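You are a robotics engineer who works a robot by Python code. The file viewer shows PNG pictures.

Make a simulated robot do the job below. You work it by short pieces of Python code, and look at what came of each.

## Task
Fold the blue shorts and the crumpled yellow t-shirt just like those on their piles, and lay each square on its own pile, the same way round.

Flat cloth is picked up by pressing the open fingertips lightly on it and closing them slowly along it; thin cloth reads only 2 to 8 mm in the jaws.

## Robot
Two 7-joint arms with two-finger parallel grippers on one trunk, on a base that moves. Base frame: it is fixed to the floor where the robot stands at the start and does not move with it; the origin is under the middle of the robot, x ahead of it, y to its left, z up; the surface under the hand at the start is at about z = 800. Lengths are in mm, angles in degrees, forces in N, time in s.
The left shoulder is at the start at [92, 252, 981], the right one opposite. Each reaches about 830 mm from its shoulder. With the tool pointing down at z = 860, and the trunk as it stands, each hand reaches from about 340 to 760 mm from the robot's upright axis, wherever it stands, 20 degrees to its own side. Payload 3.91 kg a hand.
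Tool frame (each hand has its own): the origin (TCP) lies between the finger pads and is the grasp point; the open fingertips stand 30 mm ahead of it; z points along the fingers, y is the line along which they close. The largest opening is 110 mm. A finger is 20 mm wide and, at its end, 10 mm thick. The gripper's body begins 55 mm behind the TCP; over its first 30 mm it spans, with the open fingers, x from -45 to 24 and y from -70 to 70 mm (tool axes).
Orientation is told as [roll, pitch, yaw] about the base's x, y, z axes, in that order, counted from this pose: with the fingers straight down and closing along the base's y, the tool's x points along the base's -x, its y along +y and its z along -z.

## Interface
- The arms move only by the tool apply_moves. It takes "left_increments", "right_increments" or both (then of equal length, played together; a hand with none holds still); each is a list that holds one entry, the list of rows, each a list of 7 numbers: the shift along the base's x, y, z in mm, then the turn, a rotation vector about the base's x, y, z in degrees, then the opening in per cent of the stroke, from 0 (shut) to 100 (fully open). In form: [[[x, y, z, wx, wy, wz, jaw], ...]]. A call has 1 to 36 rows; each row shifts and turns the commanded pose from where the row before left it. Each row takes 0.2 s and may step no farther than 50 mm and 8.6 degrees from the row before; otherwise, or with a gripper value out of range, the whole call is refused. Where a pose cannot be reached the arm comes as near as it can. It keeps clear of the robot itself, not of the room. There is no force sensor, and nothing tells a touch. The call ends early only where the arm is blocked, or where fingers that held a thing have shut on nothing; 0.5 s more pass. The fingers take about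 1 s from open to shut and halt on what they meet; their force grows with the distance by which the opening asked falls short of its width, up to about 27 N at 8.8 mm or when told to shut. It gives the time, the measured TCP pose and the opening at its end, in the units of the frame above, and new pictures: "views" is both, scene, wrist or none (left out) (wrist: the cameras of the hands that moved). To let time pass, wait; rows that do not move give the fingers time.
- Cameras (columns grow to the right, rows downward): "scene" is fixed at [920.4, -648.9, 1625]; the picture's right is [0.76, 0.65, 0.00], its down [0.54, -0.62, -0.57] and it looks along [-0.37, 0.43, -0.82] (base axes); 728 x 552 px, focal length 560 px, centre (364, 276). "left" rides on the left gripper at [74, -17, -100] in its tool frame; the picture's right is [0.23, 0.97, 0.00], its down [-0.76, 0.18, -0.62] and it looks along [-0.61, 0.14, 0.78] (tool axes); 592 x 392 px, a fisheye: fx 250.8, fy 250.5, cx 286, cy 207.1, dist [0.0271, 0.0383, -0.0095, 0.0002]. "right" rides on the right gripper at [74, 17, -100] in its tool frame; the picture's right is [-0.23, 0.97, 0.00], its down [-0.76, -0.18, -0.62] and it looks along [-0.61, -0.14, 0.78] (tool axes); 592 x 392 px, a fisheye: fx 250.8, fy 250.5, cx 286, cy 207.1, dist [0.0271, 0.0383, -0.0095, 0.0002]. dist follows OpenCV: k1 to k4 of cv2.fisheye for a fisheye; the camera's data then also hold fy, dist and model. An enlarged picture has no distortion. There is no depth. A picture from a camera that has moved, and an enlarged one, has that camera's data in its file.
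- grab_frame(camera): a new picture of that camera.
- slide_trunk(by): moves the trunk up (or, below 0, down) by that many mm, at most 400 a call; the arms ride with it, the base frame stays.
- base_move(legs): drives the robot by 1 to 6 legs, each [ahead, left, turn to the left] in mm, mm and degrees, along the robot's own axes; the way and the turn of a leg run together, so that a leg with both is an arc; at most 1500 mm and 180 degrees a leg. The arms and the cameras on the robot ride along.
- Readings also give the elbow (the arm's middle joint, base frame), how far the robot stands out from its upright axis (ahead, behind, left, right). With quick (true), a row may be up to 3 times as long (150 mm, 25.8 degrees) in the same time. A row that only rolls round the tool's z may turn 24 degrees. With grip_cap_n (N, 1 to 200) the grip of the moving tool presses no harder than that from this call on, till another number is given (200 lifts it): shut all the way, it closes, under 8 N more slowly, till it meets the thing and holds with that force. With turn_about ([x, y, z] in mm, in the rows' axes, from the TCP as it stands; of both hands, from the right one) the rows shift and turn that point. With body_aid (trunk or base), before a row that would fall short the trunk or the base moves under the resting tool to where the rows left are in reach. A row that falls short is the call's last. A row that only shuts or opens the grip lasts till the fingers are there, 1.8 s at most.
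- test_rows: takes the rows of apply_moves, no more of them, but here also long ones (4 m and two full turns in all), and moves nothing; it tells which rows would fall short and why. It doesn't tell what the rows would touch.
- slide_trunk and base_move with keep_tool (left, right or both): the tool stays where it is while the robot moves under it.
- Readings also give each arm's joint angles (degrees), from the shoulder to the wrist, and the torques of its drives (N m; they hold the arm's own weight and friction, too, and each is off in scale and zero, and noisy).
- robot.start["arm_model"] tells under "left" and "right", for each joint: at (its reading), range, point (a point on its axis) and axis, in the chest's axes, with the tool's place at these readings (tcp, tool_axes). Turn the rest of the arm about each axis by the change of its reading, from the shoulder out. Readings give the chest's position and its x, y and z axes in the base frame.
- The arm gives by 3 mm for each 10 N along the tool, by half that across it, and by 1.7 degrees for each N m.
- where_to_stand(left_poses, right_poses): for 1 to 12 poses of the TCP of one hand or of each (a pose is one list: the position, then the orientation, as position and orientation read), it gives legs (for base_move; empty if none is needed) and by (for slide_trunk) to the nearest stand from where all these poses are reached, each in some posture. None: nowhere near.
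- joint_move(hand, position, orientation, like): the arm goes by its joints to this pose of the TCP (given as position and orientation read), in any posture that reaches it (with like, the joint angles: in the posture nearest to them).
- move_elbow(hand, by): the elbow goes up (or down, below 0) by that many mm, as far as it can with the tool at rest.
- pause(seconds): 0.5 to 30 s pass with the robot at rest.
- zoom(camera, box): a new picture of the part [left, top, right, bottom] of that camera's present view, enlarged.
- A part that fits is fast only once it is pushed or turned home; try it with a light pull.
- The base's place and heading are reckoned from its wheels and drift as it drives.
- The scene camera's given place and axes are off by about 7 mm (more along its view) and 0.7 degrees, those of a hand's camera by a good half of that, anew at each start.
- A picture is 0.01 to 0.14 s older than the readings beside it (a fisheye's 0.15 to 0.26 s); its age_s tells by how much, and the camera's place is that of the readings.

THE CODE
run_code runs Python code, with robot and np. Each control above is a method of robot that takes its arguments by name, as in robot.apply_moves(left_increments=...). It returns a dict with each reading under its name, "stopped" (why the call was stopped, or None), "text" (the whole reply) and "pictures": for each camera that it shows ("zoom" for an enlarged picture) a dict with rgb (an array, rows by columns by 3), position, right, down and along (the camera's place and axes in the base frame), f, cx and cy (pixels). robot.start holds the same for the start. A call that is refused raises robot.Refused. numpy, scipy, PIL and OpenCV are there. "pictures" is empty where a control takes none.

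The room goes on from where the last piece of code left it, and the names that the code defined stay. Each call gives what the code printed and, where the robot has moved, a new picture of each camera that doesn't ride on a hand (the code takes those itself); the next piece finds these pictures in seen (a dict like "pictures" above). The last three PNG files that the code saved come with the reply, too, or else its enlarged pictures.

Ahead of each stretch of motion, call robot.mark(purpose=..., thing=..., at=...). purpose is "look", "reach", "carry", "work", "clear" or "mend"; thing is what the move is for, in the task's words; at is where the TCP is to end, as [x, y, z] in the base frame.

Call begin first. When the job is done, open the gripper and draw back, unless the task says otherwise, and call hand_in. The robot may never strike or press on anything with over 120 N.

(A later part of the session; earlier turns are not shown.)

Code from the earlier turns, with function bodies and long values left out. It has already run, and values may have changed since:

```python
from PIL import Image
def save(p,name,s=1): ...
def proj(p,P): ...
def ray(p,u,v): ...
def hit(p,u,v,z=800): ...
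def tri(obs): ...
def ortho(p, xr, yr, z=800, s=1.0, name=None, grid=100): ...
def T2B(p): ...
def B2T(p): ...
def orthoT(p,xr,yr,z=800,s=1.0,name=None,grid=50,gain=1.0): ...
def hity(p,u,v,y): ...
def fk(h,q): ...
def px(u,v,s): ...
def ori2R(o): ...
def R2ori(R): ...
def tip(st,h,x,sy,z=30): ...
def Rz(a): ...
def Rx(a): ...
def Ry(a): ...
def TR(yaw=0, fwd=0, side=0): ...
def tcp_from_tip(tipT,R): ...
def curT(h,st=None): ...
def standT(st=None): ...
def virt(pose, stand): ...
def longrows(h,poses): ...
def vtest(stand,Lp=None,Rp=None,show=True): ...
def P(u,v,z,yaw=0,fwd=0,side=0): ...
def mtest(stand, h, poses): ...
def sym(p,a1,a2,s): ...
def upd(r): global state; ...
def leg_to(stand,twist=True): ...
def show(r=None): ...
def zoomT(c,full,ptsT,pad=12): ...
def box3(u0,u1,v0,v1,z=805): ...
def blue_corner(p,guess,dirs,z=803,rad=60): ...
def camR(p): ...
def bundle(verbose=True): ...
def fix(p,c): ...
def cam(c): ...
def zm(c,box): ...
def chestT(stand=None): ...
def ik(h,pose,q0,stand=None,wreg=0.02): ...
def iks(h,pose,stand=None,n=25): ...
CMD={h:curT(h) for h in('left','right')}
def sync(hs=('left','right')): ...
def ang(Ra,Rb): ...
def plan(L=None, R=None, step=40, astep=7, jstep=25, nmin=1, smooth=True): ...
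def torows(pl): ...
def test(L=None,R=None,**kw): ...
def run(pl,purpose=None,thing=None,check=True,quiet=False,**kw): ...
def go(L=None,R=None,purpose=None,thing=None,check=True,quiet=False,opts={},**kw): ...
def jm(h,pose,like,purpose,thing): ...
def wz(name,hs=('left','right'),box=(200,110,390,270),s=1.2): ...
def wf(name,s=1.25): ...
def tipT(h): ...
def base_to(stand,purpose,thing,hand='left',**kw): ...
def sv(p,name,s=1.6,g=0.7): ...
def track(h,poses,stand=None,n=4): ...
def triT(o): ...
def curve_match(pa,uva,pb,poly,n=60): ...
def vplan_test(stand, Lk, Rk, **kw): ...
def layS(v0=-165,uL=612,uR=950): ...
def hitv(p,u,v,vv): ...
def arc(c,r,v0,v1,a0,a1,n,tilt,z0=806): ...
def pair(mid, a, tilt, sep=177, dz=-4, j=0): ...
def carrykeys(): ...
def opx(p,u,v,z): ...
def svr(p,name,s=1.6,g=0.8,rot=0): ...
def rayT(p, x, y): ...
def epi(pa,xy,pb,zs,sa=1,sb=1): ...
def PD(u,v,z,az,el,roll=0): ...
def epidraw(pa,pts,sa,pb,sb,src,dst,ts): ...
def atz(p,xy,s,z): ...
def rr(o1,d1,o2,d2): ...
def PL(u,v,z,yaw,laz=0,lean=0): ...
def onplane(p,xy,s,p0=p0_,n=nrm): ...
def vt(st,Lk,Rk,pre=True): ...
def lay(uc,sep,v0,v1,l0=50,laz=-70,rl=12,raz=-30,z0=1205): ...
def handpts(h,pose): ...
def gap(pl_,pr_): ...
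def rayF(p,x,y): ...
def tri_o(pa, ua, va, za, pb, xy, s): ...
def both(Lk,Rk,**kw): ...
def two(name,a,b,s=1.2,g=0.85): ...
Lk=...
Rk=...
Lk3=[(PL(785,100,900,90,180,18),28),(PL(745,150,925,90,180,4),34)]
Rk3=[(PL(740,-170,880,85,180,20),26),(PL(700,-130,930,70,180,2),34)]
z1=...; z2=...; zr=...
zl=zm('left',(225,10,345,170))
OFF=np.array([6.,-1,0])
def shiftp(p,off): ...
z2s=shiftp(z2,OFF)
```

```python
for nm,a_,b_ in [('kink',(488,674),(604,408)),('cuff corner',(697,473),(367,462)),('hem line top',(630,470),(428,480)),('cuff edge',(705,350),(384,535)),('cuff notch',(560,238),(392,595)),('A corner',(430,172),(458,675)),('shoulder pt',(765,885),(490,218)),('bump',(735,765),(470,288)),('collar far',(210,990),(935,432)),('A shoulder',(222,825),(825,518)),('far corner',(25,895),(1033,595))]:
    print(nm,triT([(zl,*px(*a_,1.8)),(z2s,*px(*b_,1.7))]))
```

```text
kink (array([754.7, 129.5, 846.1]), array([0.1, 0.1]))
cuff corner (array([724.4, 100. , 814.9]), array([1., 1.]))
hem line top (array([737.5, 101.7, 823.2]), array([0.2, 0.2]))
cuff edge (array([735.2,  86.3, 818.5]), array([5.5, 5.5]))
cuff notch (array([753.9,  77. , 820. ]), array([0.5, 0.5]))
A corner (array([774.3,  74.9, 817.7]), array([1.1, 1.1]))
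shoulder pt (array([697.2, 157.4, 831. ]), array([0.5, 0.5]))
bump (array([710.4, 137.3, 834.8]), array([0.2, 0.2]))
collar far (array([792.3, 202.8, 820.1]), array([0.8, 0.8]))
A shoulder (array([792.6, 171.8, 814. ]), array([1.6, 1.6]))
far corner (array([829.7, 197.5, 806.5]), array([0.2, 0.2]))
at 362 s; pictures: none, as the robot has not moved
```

```python
Lk=[(PL(705,122,885,42,0,10),22),(PL(690,109,845,8,0,19),12),(PL(700,107,823,0,0,22),12)]
Lk2=[(PL(735,107,822,0,0,22),12),(PL(768,106,826,0,0,18),12),(PL(798,103,826,0,0,10),12),(PL(812,101,825,0,0,6),12),(PL(820,95,870,0,0,6),12)]
if test(L=Lk+Lk2):
    go(L=Lk,step=25,astep=7.5,purpose='reach',thing='yellow t-shirt (curled near sleeve)')
    go(L=Lk2,step=13,purpose='work',thing='yellow t-shirt (smooth the sleeve flat)')
    z2=zm('scene',(460,215,590,330)); sv(z2,'z2.png',1.7,0.9)
    zl=zm('left',(130,0,450,240)); sv(zl,'zl.png',1.7,0.85)
```

```text
19 rows: every row is in reach
364.9 left tip [701.1 106.8 822.3] err [ 1.1 -0.1 -0.7] 0.1 w 13.3 q [124.1, 7.3, -128.1, 120.6, -122.5, 64.0, -54.7] tq [14.5, 0.79, 7.13, -0.18]
368.3 left tip [821.1  94.5 870. ] err [ 1.1 -0.6 -0. ] 0.2 w 13.3 q [124.8, 9.2, -119.6, 87.5, -82.6, 61.8, -104.6] tq [17.95, 1.44, 7.96, -2.07]
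at 368 s; pictures: scene, z2.png, zl.png
```

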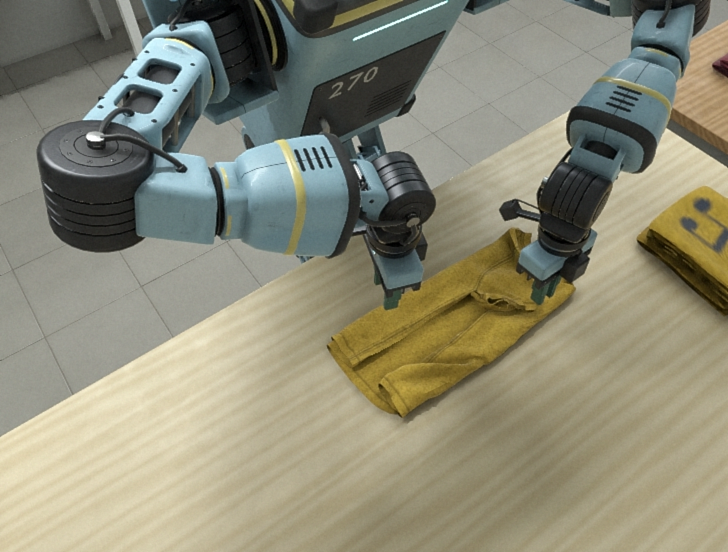

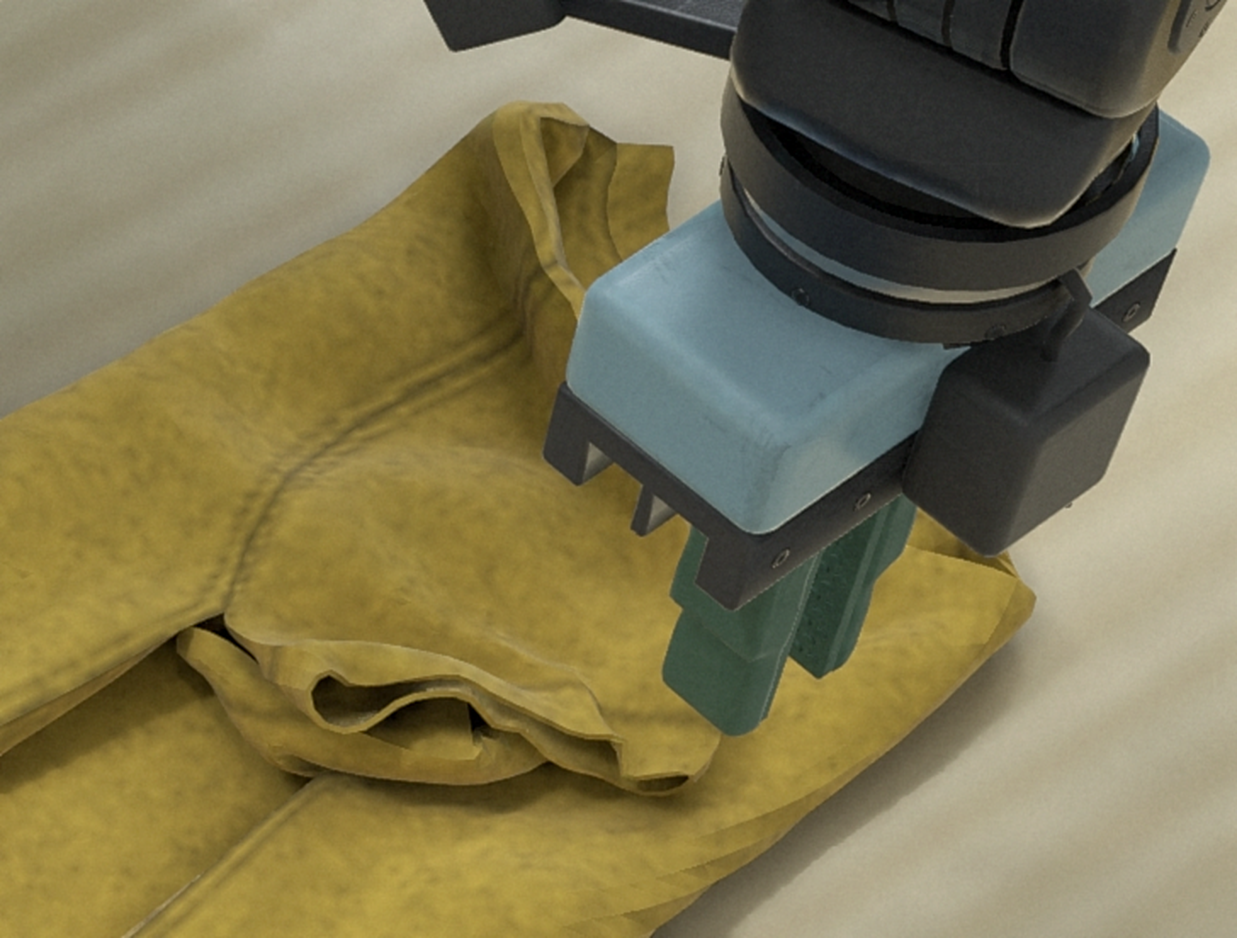

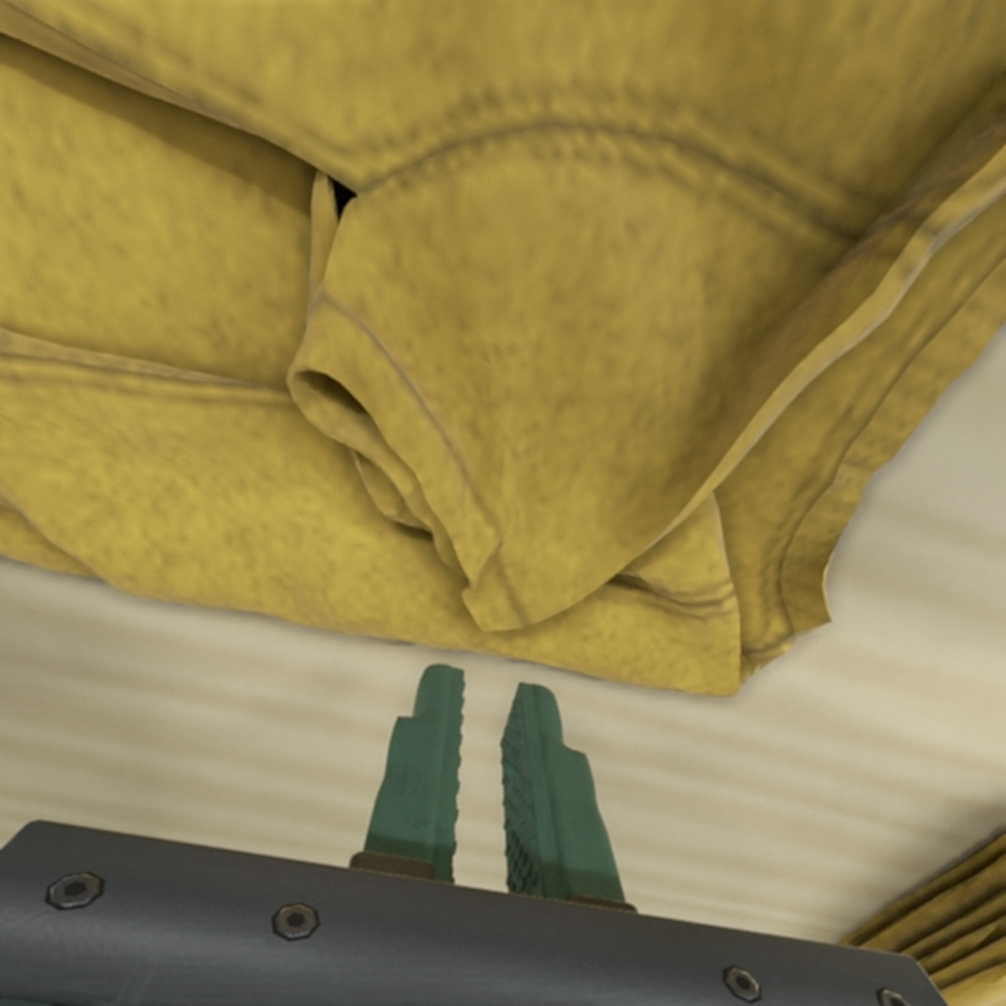

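```python
Lk=[(PL(750,102,862,0,20,8),12),(PL(716,108,838,0,45,7),12),(PL(713,114,822,0,60,6),12),(PL(709,150,820,0,60,6),12),(PL(705,180,817,0,60,6),12),(PL(704,192,822,0,60,6),12),(PL(712,190,875,0,0,4),16),(PL(770,150,930,0,0,6),24)]
if test(L=Lk,step=18):
    go(L=Lk,step=16,purpose='work',thing='yellow t-shirt (smooth the shoulder flat)')
    S1=cam('scene'); z1=zm('scene',(320,200,610,450)); sv(z1,'z1.png',1.7,1.0)
    zl=zm('left',(110,0,470,240)); sv(zl,'zl.png',1.7,0.85)
    orthoT(shiftp(z1,OFF),(620,880),(-250,240),z=812,s=2.6,grid=20,name='o1.png')
```

```text
21 rows: every row is in reach
373.3 left tip [771.8 149.6 929.7] err [ 1.8 -0.3 -0.3] 0.1 w 23.1 q [133.9, 21.6, -118.2, 107.0, -82.7, 64.6, -99.3] tq [16.21, 0.38, 8.16, -1.69]
at 373 s; pictures: scene, z1.png, zl.png, o1.png
```

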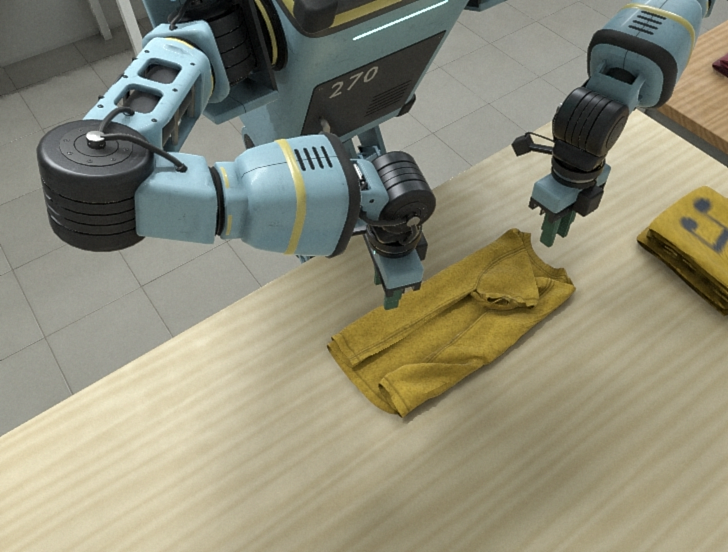

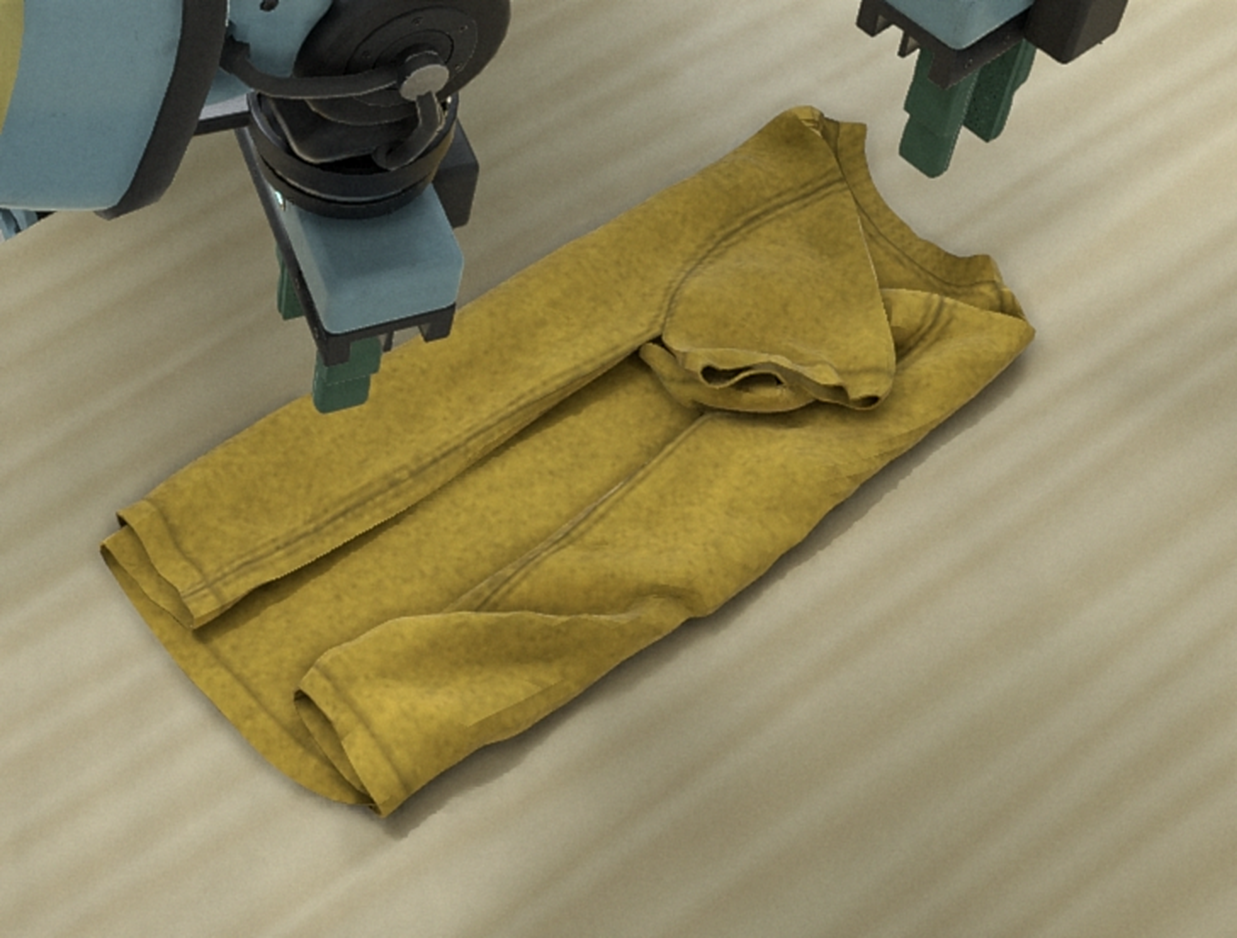

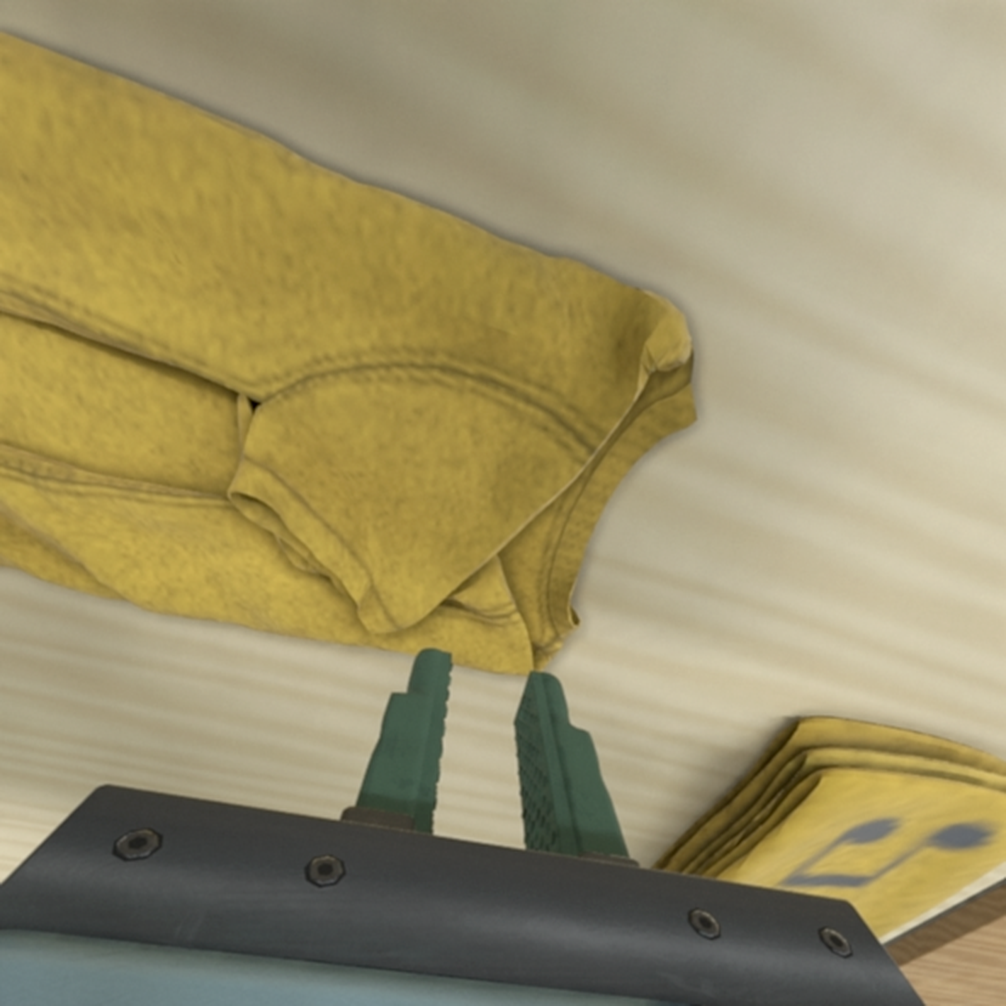

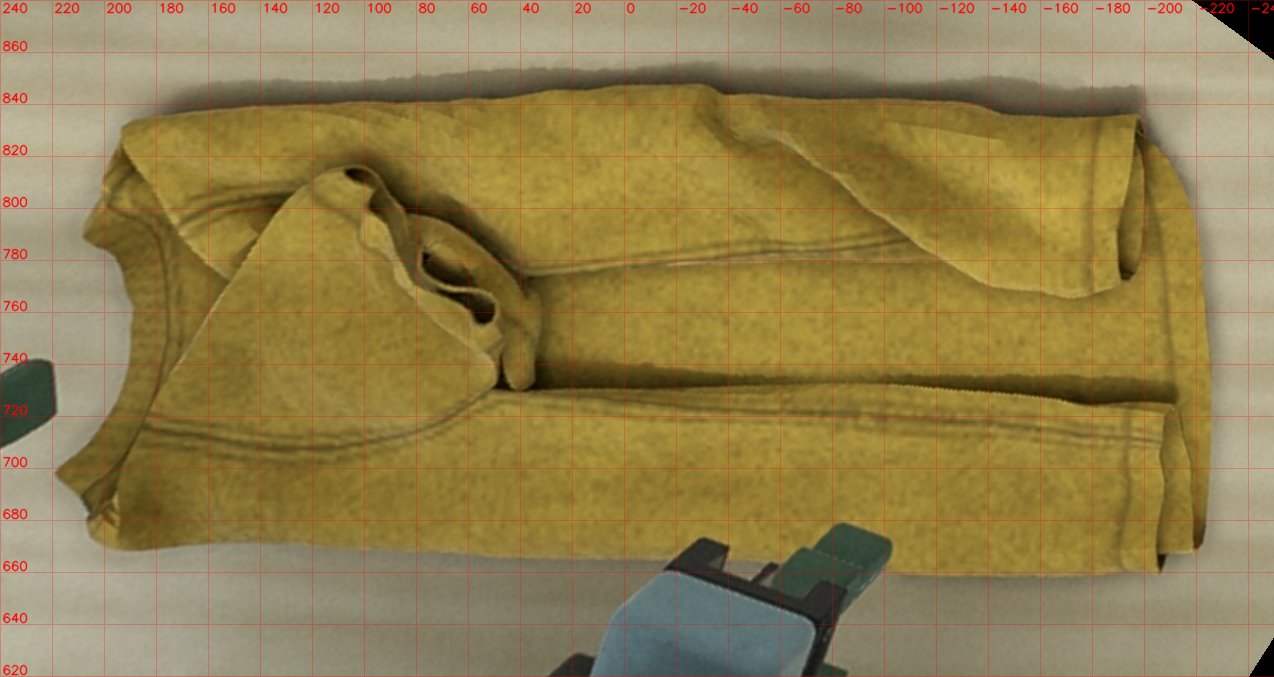

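```python
def handpts(h,pose):
    p,R=pose; pts=[]; cy=-17 if h=='left' else 17
    for x in (56,74,92):
        for y in (cy-17,cy,cy+17):
            for z in (-122,-105,-88): pts.append((x,y,z))
    for x in (-24,0,24):
        for y in (-70,-35,0,35,70):
            for z in (-55,-85,-105): pts.append((x,y,z))
    for z in (-110,-130,-150,-170,-190,-210):
        for a_ in range(0,360,30): pts.append(((46 if z>-160 else 60)*np.cos(np.radians(a_)),(46 if z>-160 else 60)*np.sin(np.radians(a_)),z))
    for x in (-48,-30):
        for y in (-22,0,22):
            for z in (-70,-95,-120): pts.append((x,y,z))
    return np.array(pts)@R.T+p
def PX(u,v,z,yaw,lu,lv):
    # fingers lean lu degrees toward +u and lv degrees toward +v
    return PL(u,v,z,yaw,np.degrees(np.arctan2(lv,lu)),np.hypot(lu,lv))
uL,uR=816,680
HL=[(PX(uL,-192,870,0,-4,2),49),(PX(uL,-192,806,0,-4,4),49),(PX(uL,-170,806,0,-4,3),0),(PX(uL,-145,862,0,-4,0),0),(PX(uL,-90,920,0,-4,-5),0),(PX(uL,-15,945,0,-4,-10),0)]
HR=[(PX(uR,-205,866,0,8,2),47),(PX(uR,-205,801,0,8,4),47),(PX(uR,-184,801,0,8,3),0),(PX(uR,-158,862,0,8,0),0),(PX(uR,-97,924,0,8,-5),0),(PX(uR,-15,952,0,8,-10),0)]
EL=[(PX(uL,62,925,0,-4,-14),0),(PX(uL,120,878,0,-4,-18),0),(PX(uL,147,832,0,-4,-20),0),(PX(uL,180,832,0,-4,-20),20)]
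ER=[(PX(uR,70,928,0,8,-14),0),(PX(uR,132,878,0,8,-16),0),(PX(uR,161,828,0,8,-16),0),(PX(uR,194,828,0,8,-12),20)]
print([gap(l[0],r_[0]) for l,r_ in zip(HL+EL,HR+ER)])
for st in [(300,73,-25),(310,60,-25),(310,40,-22),(320,73,-28)]:
    print(st,vt(st,HL,HR,False))
for st in [(300,73,0),(290,100,0),(280,110,0),(290,80,5),(290,120,-3)]:
    print(st,vt(st,HL[-1:]+EL,HR[-1:]+ER,False))
```

```text
[22, 22, 22, 23, 25, 22, 24, 24, 23, 23]
(300, 73, -25) OK
(310, 60, -25) OK
(310, 40, -22) OK
(320, 73, -28) OK
(300, 73, 0) OK
(290, 100, 0) OK
(280, 110, 0) OK
(290, 80, 5) OK
(290, 120, -3) OK
at 373 s; pictures: scene
```

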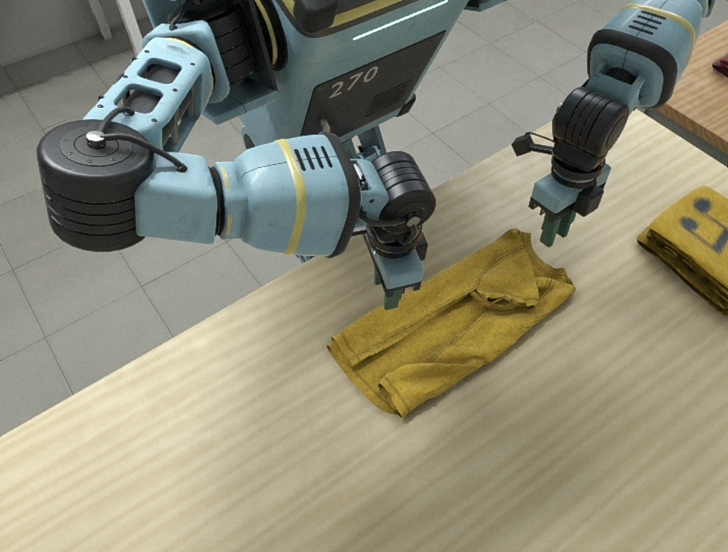

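```python
for lv in (-16,-8,0):
    ER2=[(PX(uR,70,928,0,8,-10),0),(PX(uR,132,878,0,8,lv),0),(PX(uR,161,828,0,8,lv),0),(PX(uR,190,828,0,8,lv+4),20)]
    for st in [(300,73,-25),(300,73,-18),(300,20,-12),(320,130,-30),(310,-20,-8),(280,-40,-10),(330,150,-35)]:
        print(lv,st,vt(st,HL+EL,HR+ER2,False))
```

```text
-16 (300, 73, -25) right row 8, 9, 10 (row 8: the arm would meet the robot's body; short by 83.0 mm and 6.0 degrees; no 
-16 (300, 73, -18) left  row 1, 2, 3 (row 1: the arm would meet the robot's body; short by 15.0 mm and 1.0 degrees; anot | right row 8, 9, 10 (row 8: the arm would meet the robot's body; short by 41.0 mm and 3.0 degrees; no 
-16 (300, 20, -12) left  row 1, 2 (row 1: the arm would meet the robot's body; short by 7.0 mm and 1.0 degrees; another  | right row 8, 9, 10 (row 8: the arm would meet the robot's body; short by 62.0 mm and 5.0 degrees; no 
-16 (320, 130, -30) left  row 2 (row 2: the arm would meet the robot's body; short by 9.0 mm and 0.0 degrees; another pos | right row 8, 9, 10 (row 8: the arm would meet the robot's body; short by 52.0 mm and 4.0 degrees; no 
-16 (310, -20, -8) right row 8, 9, 10 (row 8: the arm would meet the robot's body; short by 81.0 mm and 6.0 degrees; no 
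-16 (280, -40, -10) right row 7, 8, 9, 10 (row 7: the arm would meet the robot's body; short by 33.0 mm and 0.0 degrees; 
-16 (330, 150, -35) right row 8, 9, 10 (row 8: the arm would meet the robot's body; short by 62.0 mm and 4.0 degrees; no 
-8 (300, 73, -25) right row 8, 9, 10 (row 8: the arm would meet the robot's body; short by 79.0 mm and 2.0 degrees; no 
-8 (300, 73, -18) left  row 1, 2, 3 (row 1: the arm would meet the robot's body; short by 15.0 mm and 1.0 degrees; anot | right row 8, 9, 10 (row 8: the arm would meet the robot's body; short by 18.0 mm and 0.0 degrees; no 
-8 (300, 20, -12) left  row 1, 2 (row 1: the arm would meet the robot's body; short by 7.0 mm and 1.0 degrees; another  | right row 8, 9, 10 (row 8: the arm would meet the robot's body; short by 48.0 mm and 1.0 degrees; no 
-8 (320, 130, -30) left  row 2 (row 2: the arm would meet the robot's body; short by 9.0 mm and 0.0 degrees; another pos | right row 8, 9, 10 (row 8: the arm would meet the robot's body; short by 28.0 mm and 1.0 degrees; no 
-8 (310, -20, -8) right row 8, 9, 10 (row 8: the arm would meet the robot's body; short by 69.0 mm and 2.0 degrees; no 
-8 (280, -40, -10) right row 7, 8, 9, 10 (row 7: the arm would meet the robot's body; short by 33.0 mm and 0.0 degrees; 
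-8 (330, 150, -35) right row 8, 9, 10 (row 8: the arm would meet the robot's body; short by 39.0 mm and 1.0 degrees; no 
0 (300, 73, -25) right row 8, 9, 10 (row 8: the arm would meet the robot's body; short by 74.0 mm and 10.0 degrees; no
0 (300, 73, -18) left  row 1, 2, 3 (row 1: the arm would meet the robot's body; short by 15.0 mm and 1.0 degrees; anot | right row 9, 10 (row 9: the arm would meet the robot's body; short by 10.0 mm and 0.0 degrees; no cle
0 (300, 20, -12) left  row 1, 2 (row 1: the arm would meet the robot's body; short by 7.0 mm and 1.0 degrees; another  | right row 9, 10 (row 9: the arm would meet the robot's body; short by 48.0 mm and 0.0 degrees; no cle
0 (320, 130, -30) left  row 2 (row 2: the arm would meet the robot's body; short by 9.0 mm and 0.0 degrees; another pos | right row 9, 10 (row 9: the arm would meet the robot's body; short by 19.0 mm and 0.0 degrees; no cle
0 (310, -20, -8) right row 8, 9, 10 (row 8: the arm would meet the robot's body; short by 46.0 mm and 6.0 degrees; no 
0 (280, -40, -10) right row 7, 8, 9, 10 (row 7: the arm would meet the robot's body; short by 33.0 mm and 0.0 degrees; 
0 (330, 150, -35) right row 9, 10 (row 9: the arm would meet the robot's body; short by 37.0 mm and 0.0 degrees; no cle
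at 373 s; pictures: scene
```

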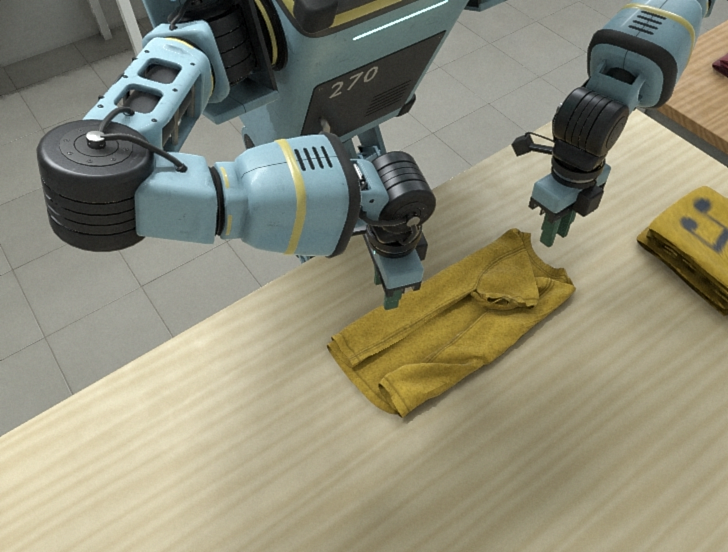

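```python
base_to((303,70,-26),'reach','yellow t-shirt (hem corners)')
Lk=[(PX(uL-10,-140,905,-8,-2,0),40),(PX(uL,-192,872,0,-4,2),49)]
Rk=[(PX(uR-45,-235,900,14,6,1),42),(PX(uR,-205,868,0,8,2),47)]
pl=plan(L=Lk,R=Rk,step=32); print(min(gap(l[0],r_[0]) for l,r_ in zip(pl['left'],pl['right'])))
run(pl,'reach','yellow t-shirt (hem corners)')
zl=zm('left',(150,0,430,260)); zr=zm('right',(150,20,430,280)); two('p1.png',zl,zr,1.3,0.8)
i1=orthoT(zl,(640,860),(-250,-120),z=810,s=4.5,grid=20); i2=orthoT(zr,(640,860),(-250,-120),z=810,s=4.5,grid=20)
Image.fromarray(np.hstack([i1,i2])).save('o1.png')
```

```text
t 375.1 stopped None stand [305.8  67.4 -25.8] chest [341.0, -19.3, 1177.5]
left tip [761.4 -64.  929.3] ori [ -0.1  -5.9 -25.5] w 23.1 q [133.9, 21.6, -118.2, 107.0, -82.8, 64.6, -99.2]
right tip [ 576.8 -286.6  929.3] ori [ 1.8  0.7 44.5] w 34.0 q [130.6, 46.9, -114.1, 123.1, 95.6, -74.8, 2.3]
22
377.3 left tip [ 814.5 -192.5  872.4] err [-1.5 -0.5  0.4] 0.1 w 50.0 q [115.5, -4.1, -114.6, 50.5, -68.2, 75.7, -103.5] tq [20.69, 1.06, 6.44, -2.16]
377.3 right tip [ 679.8 -205.3  867.4] err [-0.2 -0.2 -0.6] 0.1 w 46.9 q [119.1, 27.8, -112.5, 109.8, 82.2, -63.7, 57.7] tq [11.34, 0.85, 7.5, -0.25]
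at 377 s; pictures: scene, p1.png, o1.png
```

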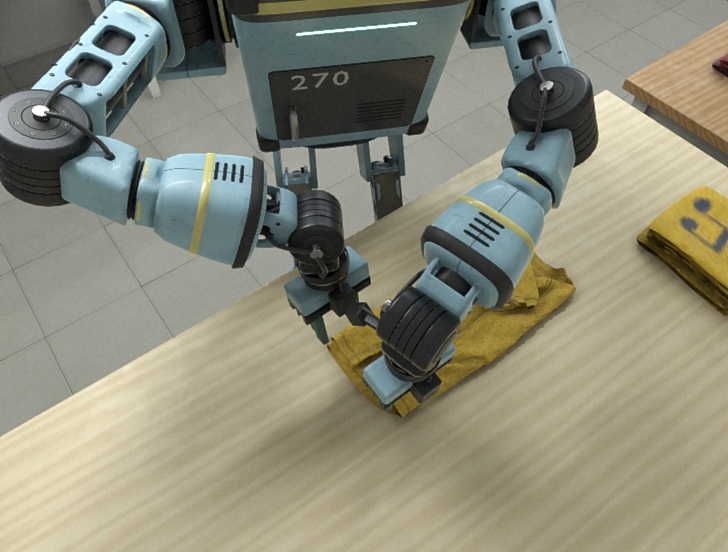

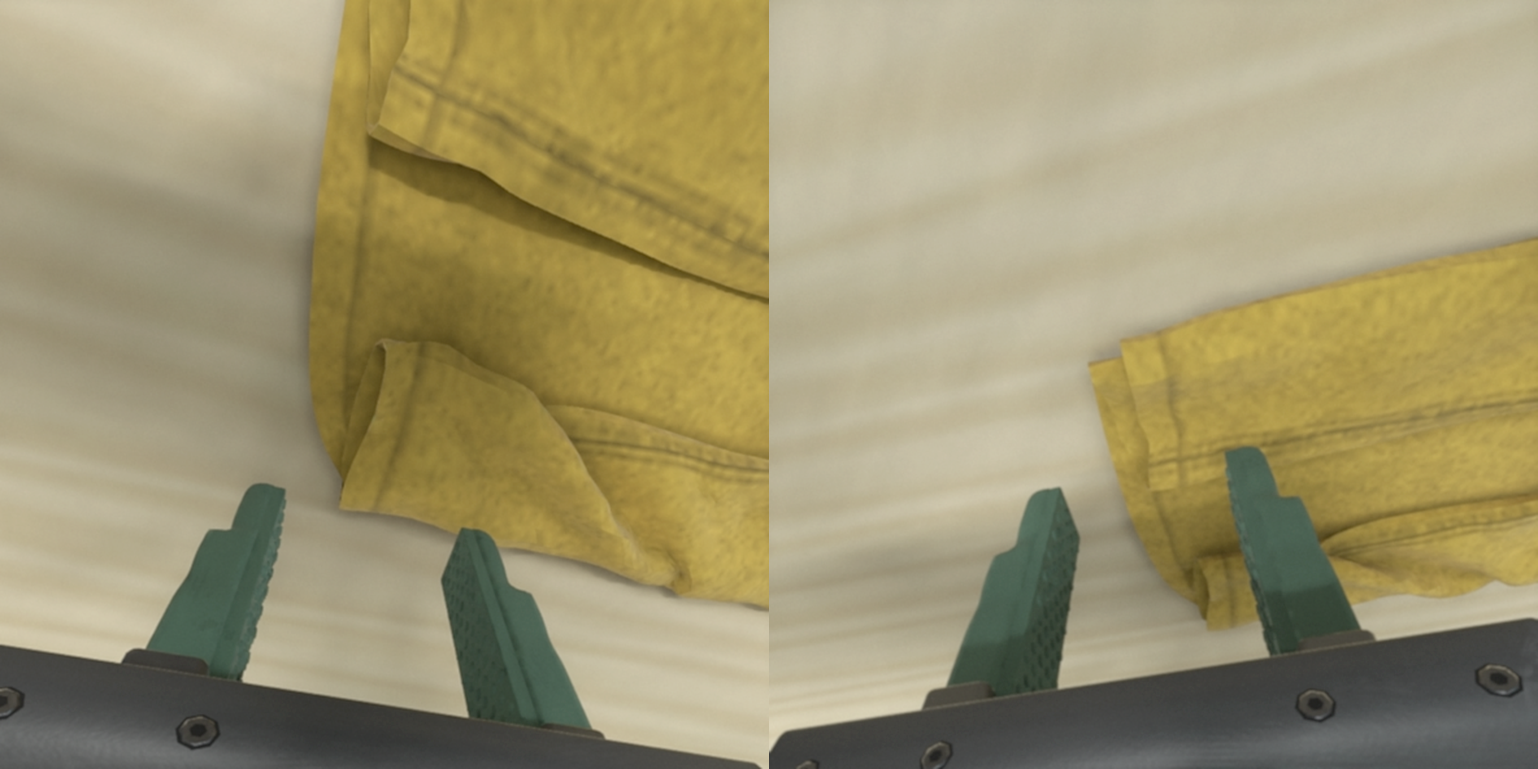

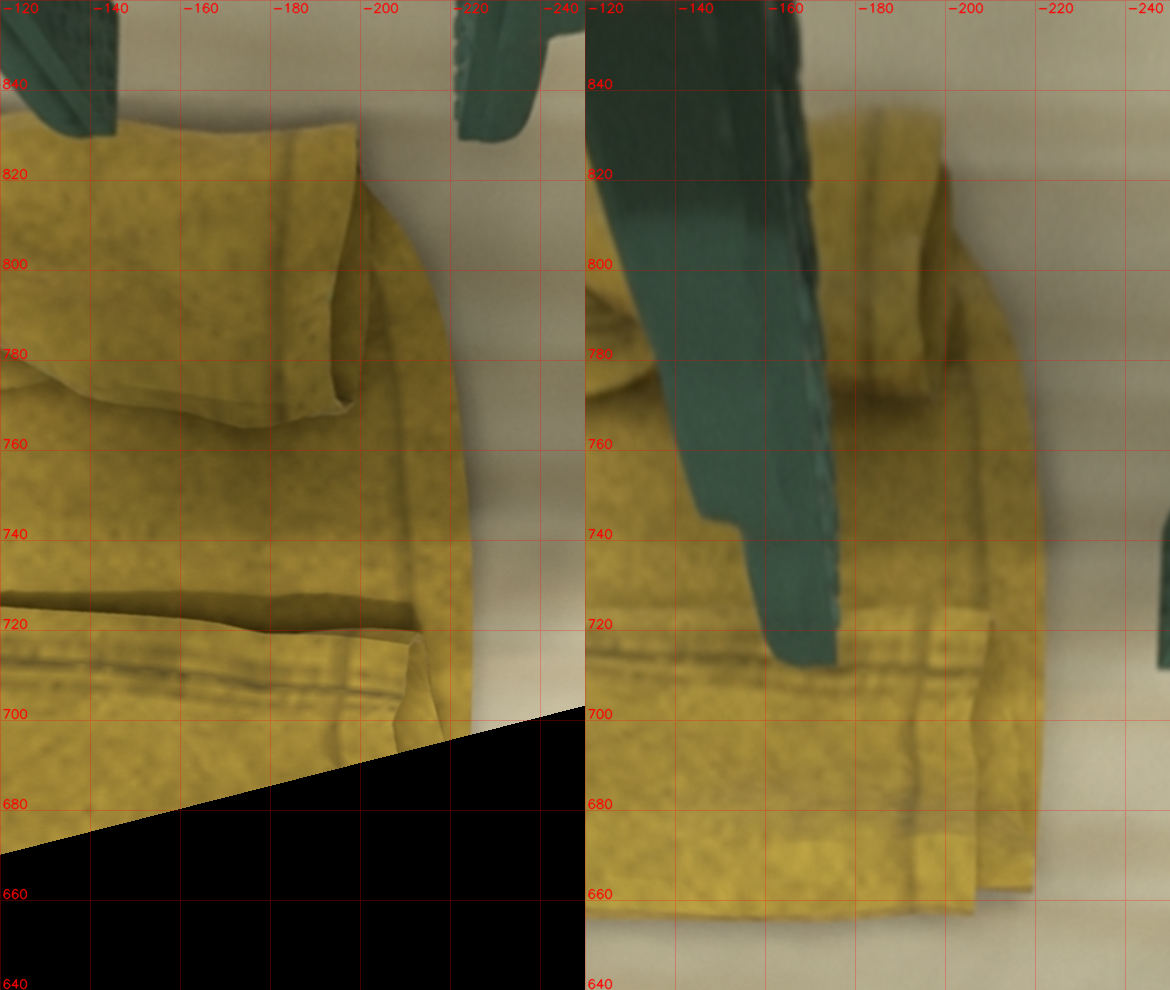

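```python
uL,uR=813,677
go(L=[(PX(uL,-190,835,0,-4,3),50),(PX(uL,-190,805,0,-4,4),50)],R=[(PX(uR,-201.5,830,0,8,3),51),(PX(uR,-201.5,799.5,0,8,4),51)],step=18,purpose='reach',thing='yellow t-shirt (hem corners)')
two('p1.png',zm('left',(180,50,400,270)),zm('right',(180,50,400,270)),g=0.75)
```

```text
378.6 left tip [ 811.9 -191.1  807.7] err [-1.2 -1.1  2.7] 0.3 w 50.0 q [108.9, -7.9, -116.7, 43.0, -70.7, 73.9, -106.3] tq [17.93, -1.01, 5.08, -1.92]
378.6 right tip [ 677. -202.  802.] err [-0.1 -0.5  2.5] 0.2 w 50.0 q [113.1, 26.7, -116.0, 106.4, 76.4, -57.4, 58.3] tq [9.31, 0.44, 5.52, 0.09]
at 379 s; pictures: scene, p1.png
```

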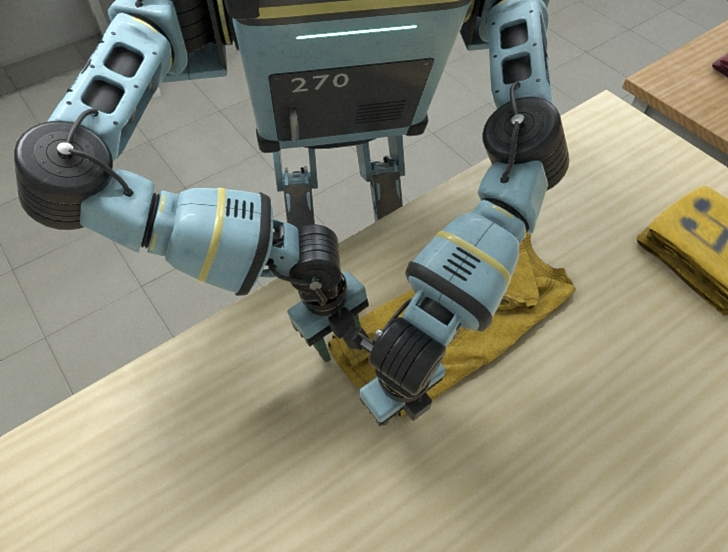

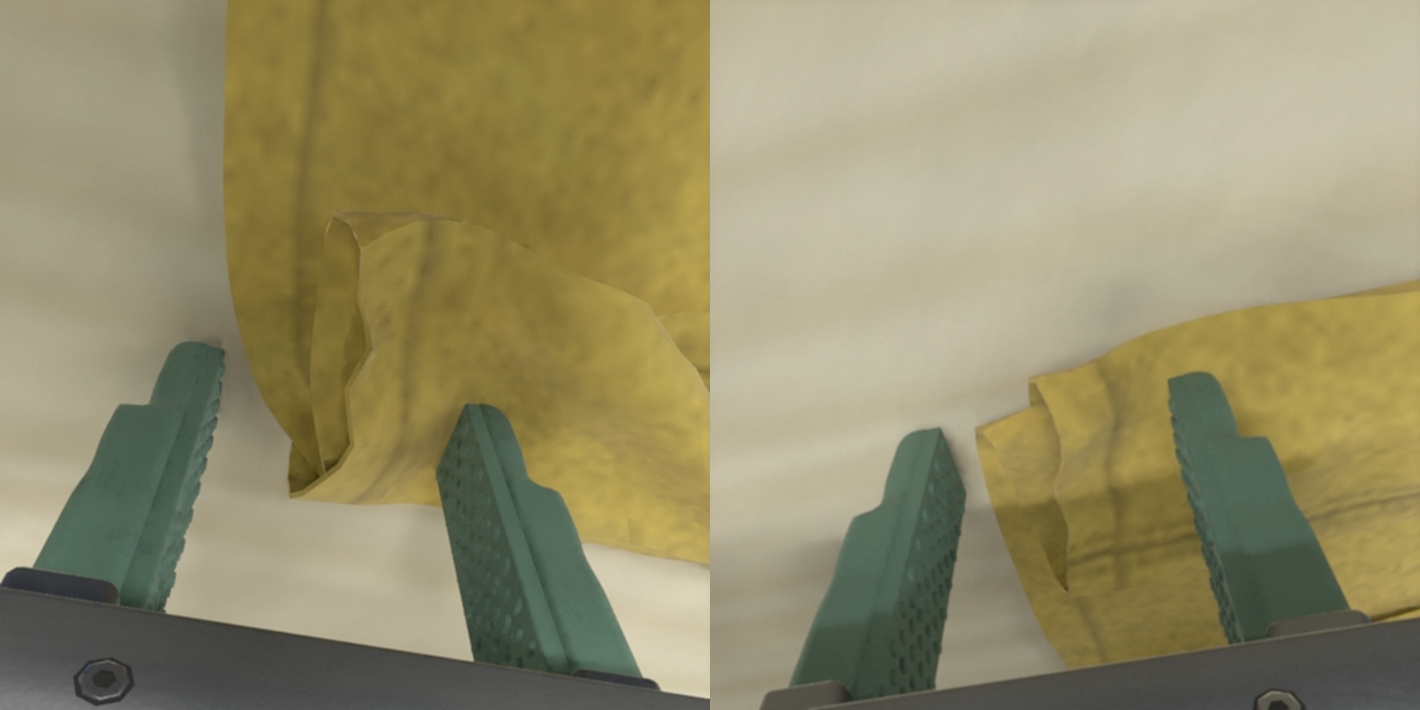

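```python
Lk=[(PX(uL,-180,805,0,-4,5.5),30),(PX(uL,-171,805.3,0,-4,8),12)]
Rk=[(PX(uR,-191,799.5,0,8,5.5),30),(PX(uR,-182,799.8,0,8,8),12)]
go(L=Lk,R=Rk,step=3,jstep=6,smooth=False,purpose='work',thing='yellow t-shirt (pinch the hem corners)',quiet=True)
go(L=[(PX(uL,-168,806.5,0,-4,8),0)],R=[(PX(uR,-179,801,0,8,8),0)],smooth=False)
two('p1.png',zm('left',(200,70,380,250)),zm('right',(200,70,380,250)),g=0.75)
```

```text
381.8 left tip [ 811.3 -169.4  808. ] err [-1.7 -1.4  1.5] 0.1 w 4.1 q [109.8, -6.4, -117.8, 45.9, -70.9, 76.7, -104.8] tq [17.63, 0.07, 4.98, -2.46]
381.8 right tip [ 677.4 -179.9  803. ] err [ 0.2 -0.9  2. ] 0.5 w 6.1 q [111.5, 26.5, -114.1, 106.7, 77.3, -55.4, 58.2] tq [9.8, -0.94, 5.97, 0.58]
at 382 s; pictures: scene, p1.png
```

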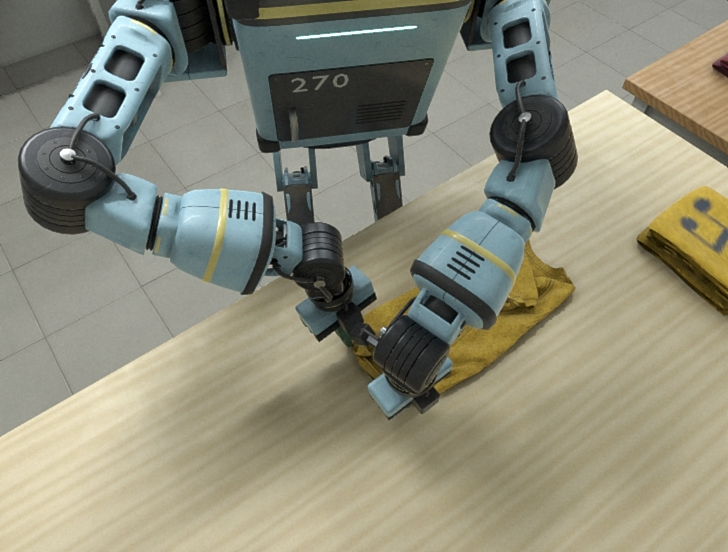

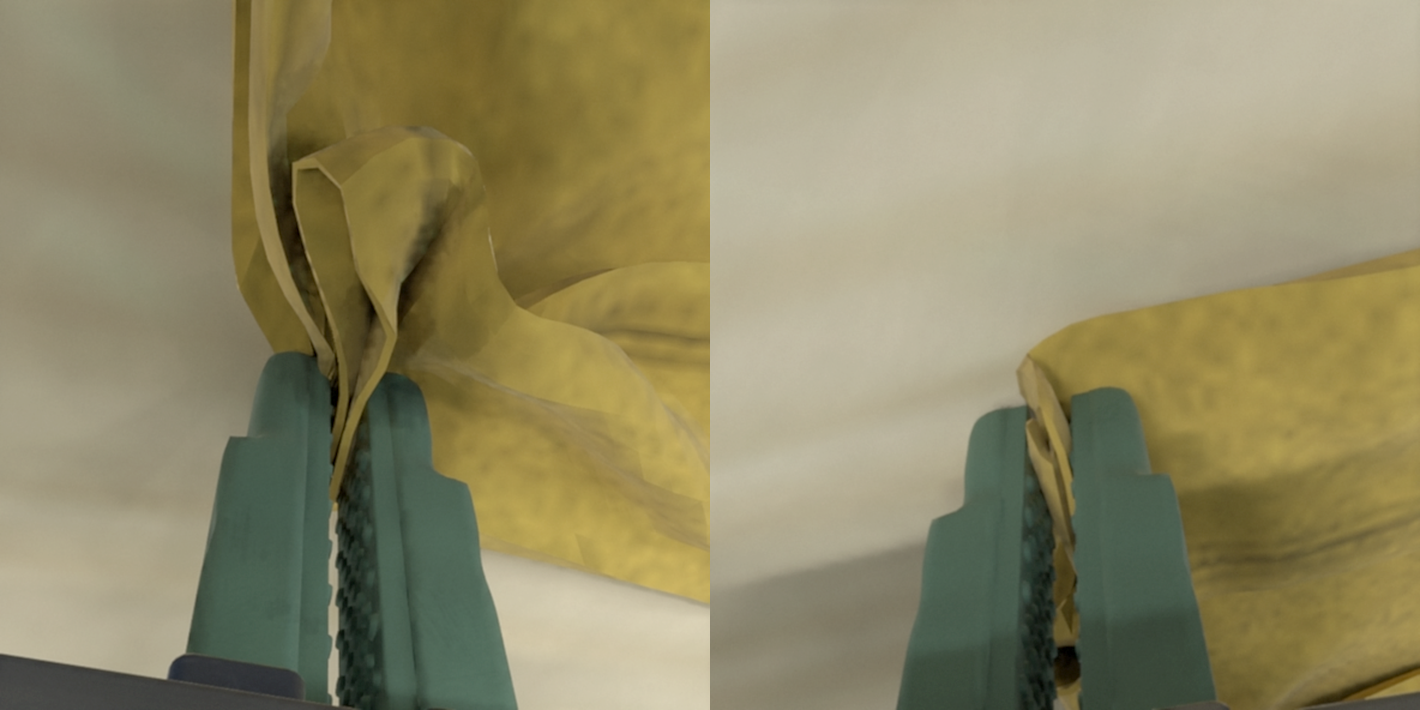

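```python
Lk=[(PX(uL,-163,832,0,-4,6),0),(PX(uL,-142,872,0,-4,2),0),(PX(uL,-88,925,0,-4,-4),0),(PX(uL,-12,948,0,-4,-10),0)]
Rk=[(PX(uR,-174,828,0,8,6),0),(PX(uR,-152,870,0,8,2),0),(PX(uR,-94,927,0,8,-4),0),(PX(uR,-12,952,0,8,-10),0)]
go(L=Lk,R=Rk,step=20,purpose='work',thing='yellow t-shirt (fold the hem up to the shoulders)')
S1=cam('scene'); z1=zm('scene',(380,200,620,400)); sv(z1,'z1.png',1.7,1.0)
wf('w1.png')
```

```text
385.1 left tip [812.  -12.1 948.9] err [-1.1 -0.2  0.9] 0.3 w 4.1 q [132.3, 38.0, -115.5, 104.6, -73.9, 63.8, -94.2] tq [16.2, -1.42, 8.89, -2.01]
385.1 right tip [676.1 -12.3 951.7] err [-1.  -0.4 -0.3] 0.3 w 4.8 q [129.1, -6.7, -103.0, 101.5, 92.8, -81.0, 80.9] tq [9.76, 4.59, 7.56, -1.99]
at 389 s; pictures: scene, z1.png, w1.png
```

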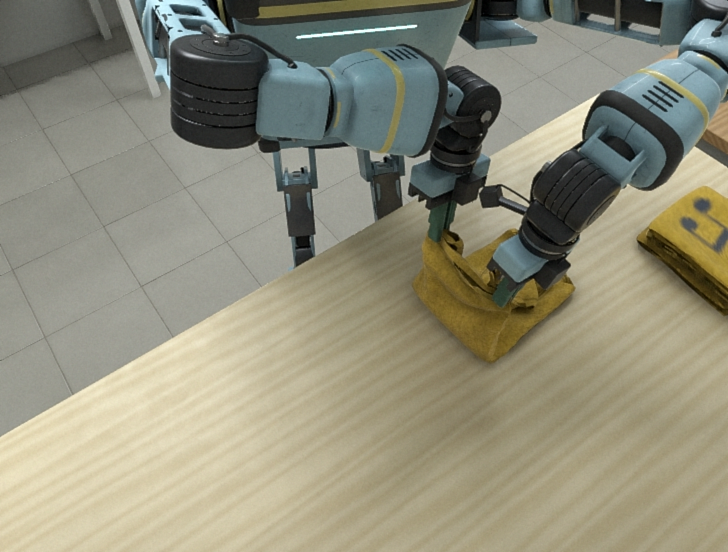

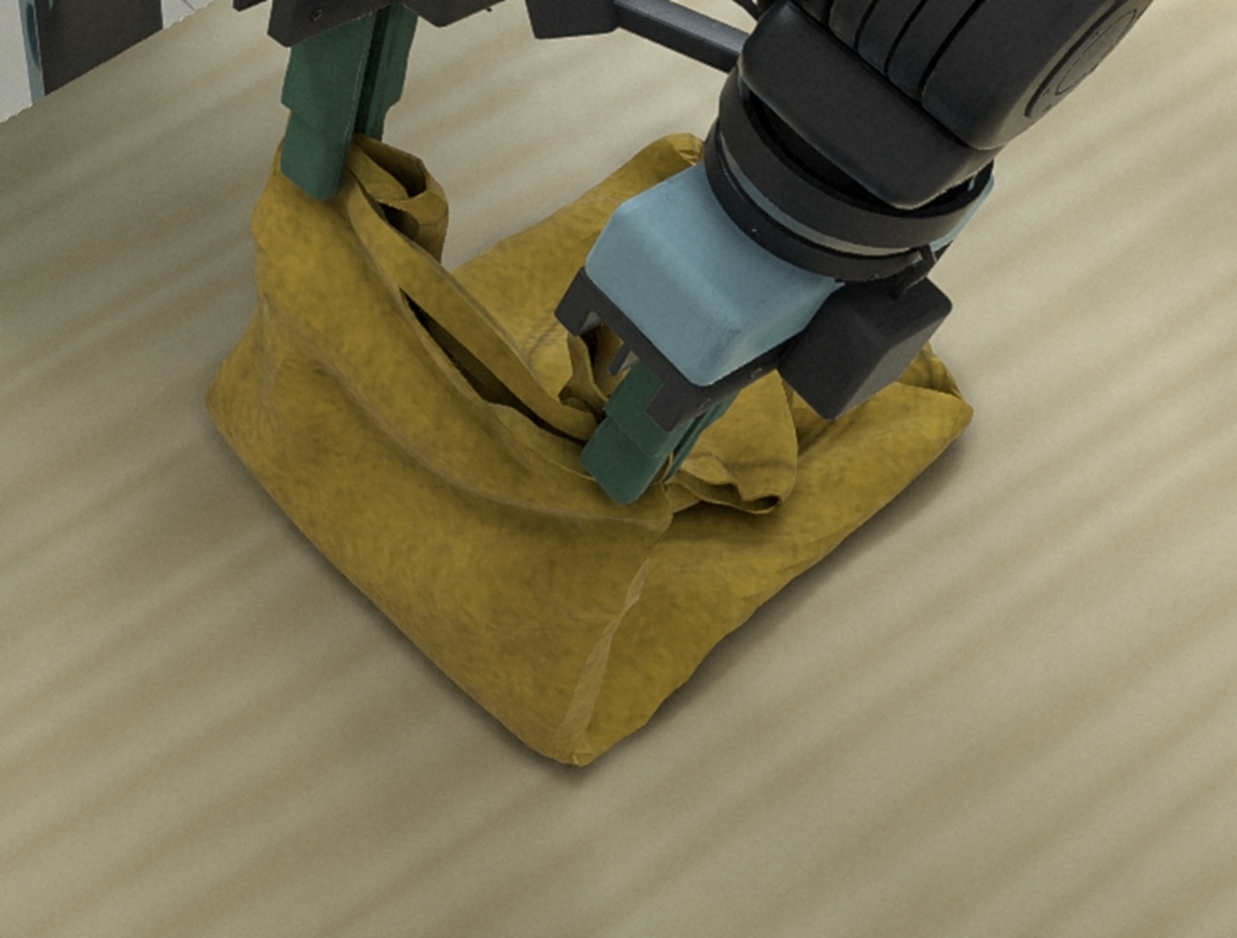

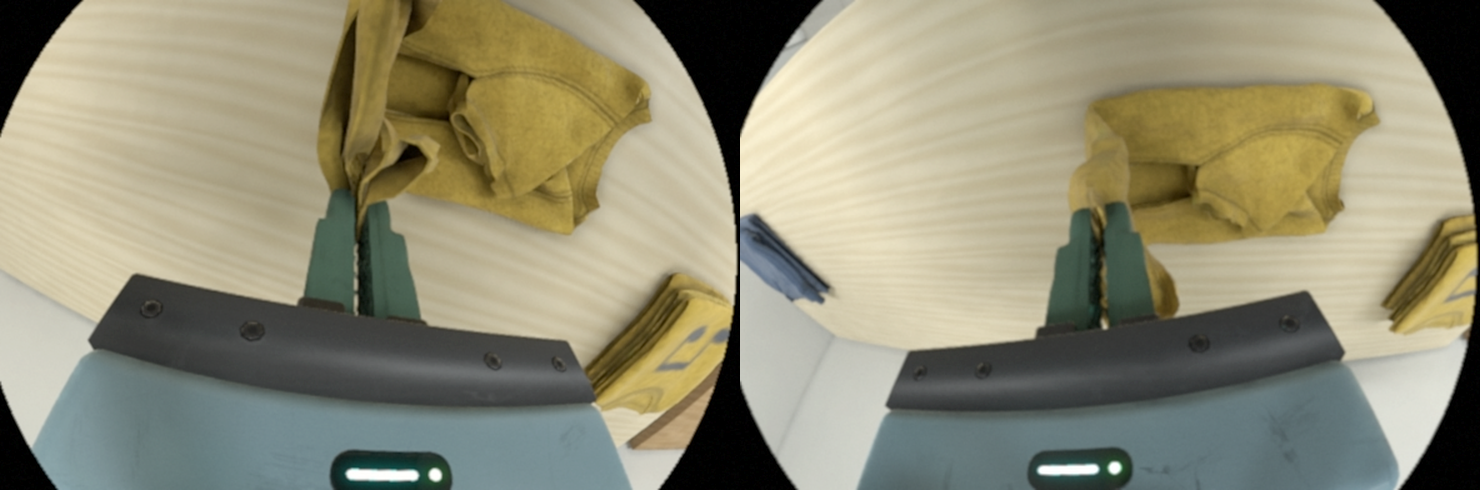

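```python
cL,cR=CMD['left'],CMD['right']
base_to((298,85,0),'work','yellow t-shirt (fold the hem up to the shoulders)',keep_tool='both')
zl=zm('left',(240,0,540,230)); zr=zm('right',(240,30,540,230))
i1=orthoT(zl,(620,880),(-60,240),z=815,s=2.6,grid=20); i2=orthoT(zr,(620,880),(-60,240),z=815,s=2.6,grid=20)
Image.fromarray(np.hstack([i1,i2])).save('o1.png')
```

```text
t 394.2 stopped None stand [293.1  85.8   0.3] chest [344.4, 13.8, 1177.1]
left tip [812.7 -12.7 948. ] ori [-10.1   4.   -0.4] w 4.1 q [122.4, -3.3, -105.4, 65.5, -67.0, 72.1, -115.9]
right tip [676.9 -12.7 951.5] ori [-10.2  -8.3   0.8] w 4.8 q [132.5, 22.8, -109.3, 124.9, 91.3, -81.9, 99.4]
at 394 s; pictures: scene, o1.png
```

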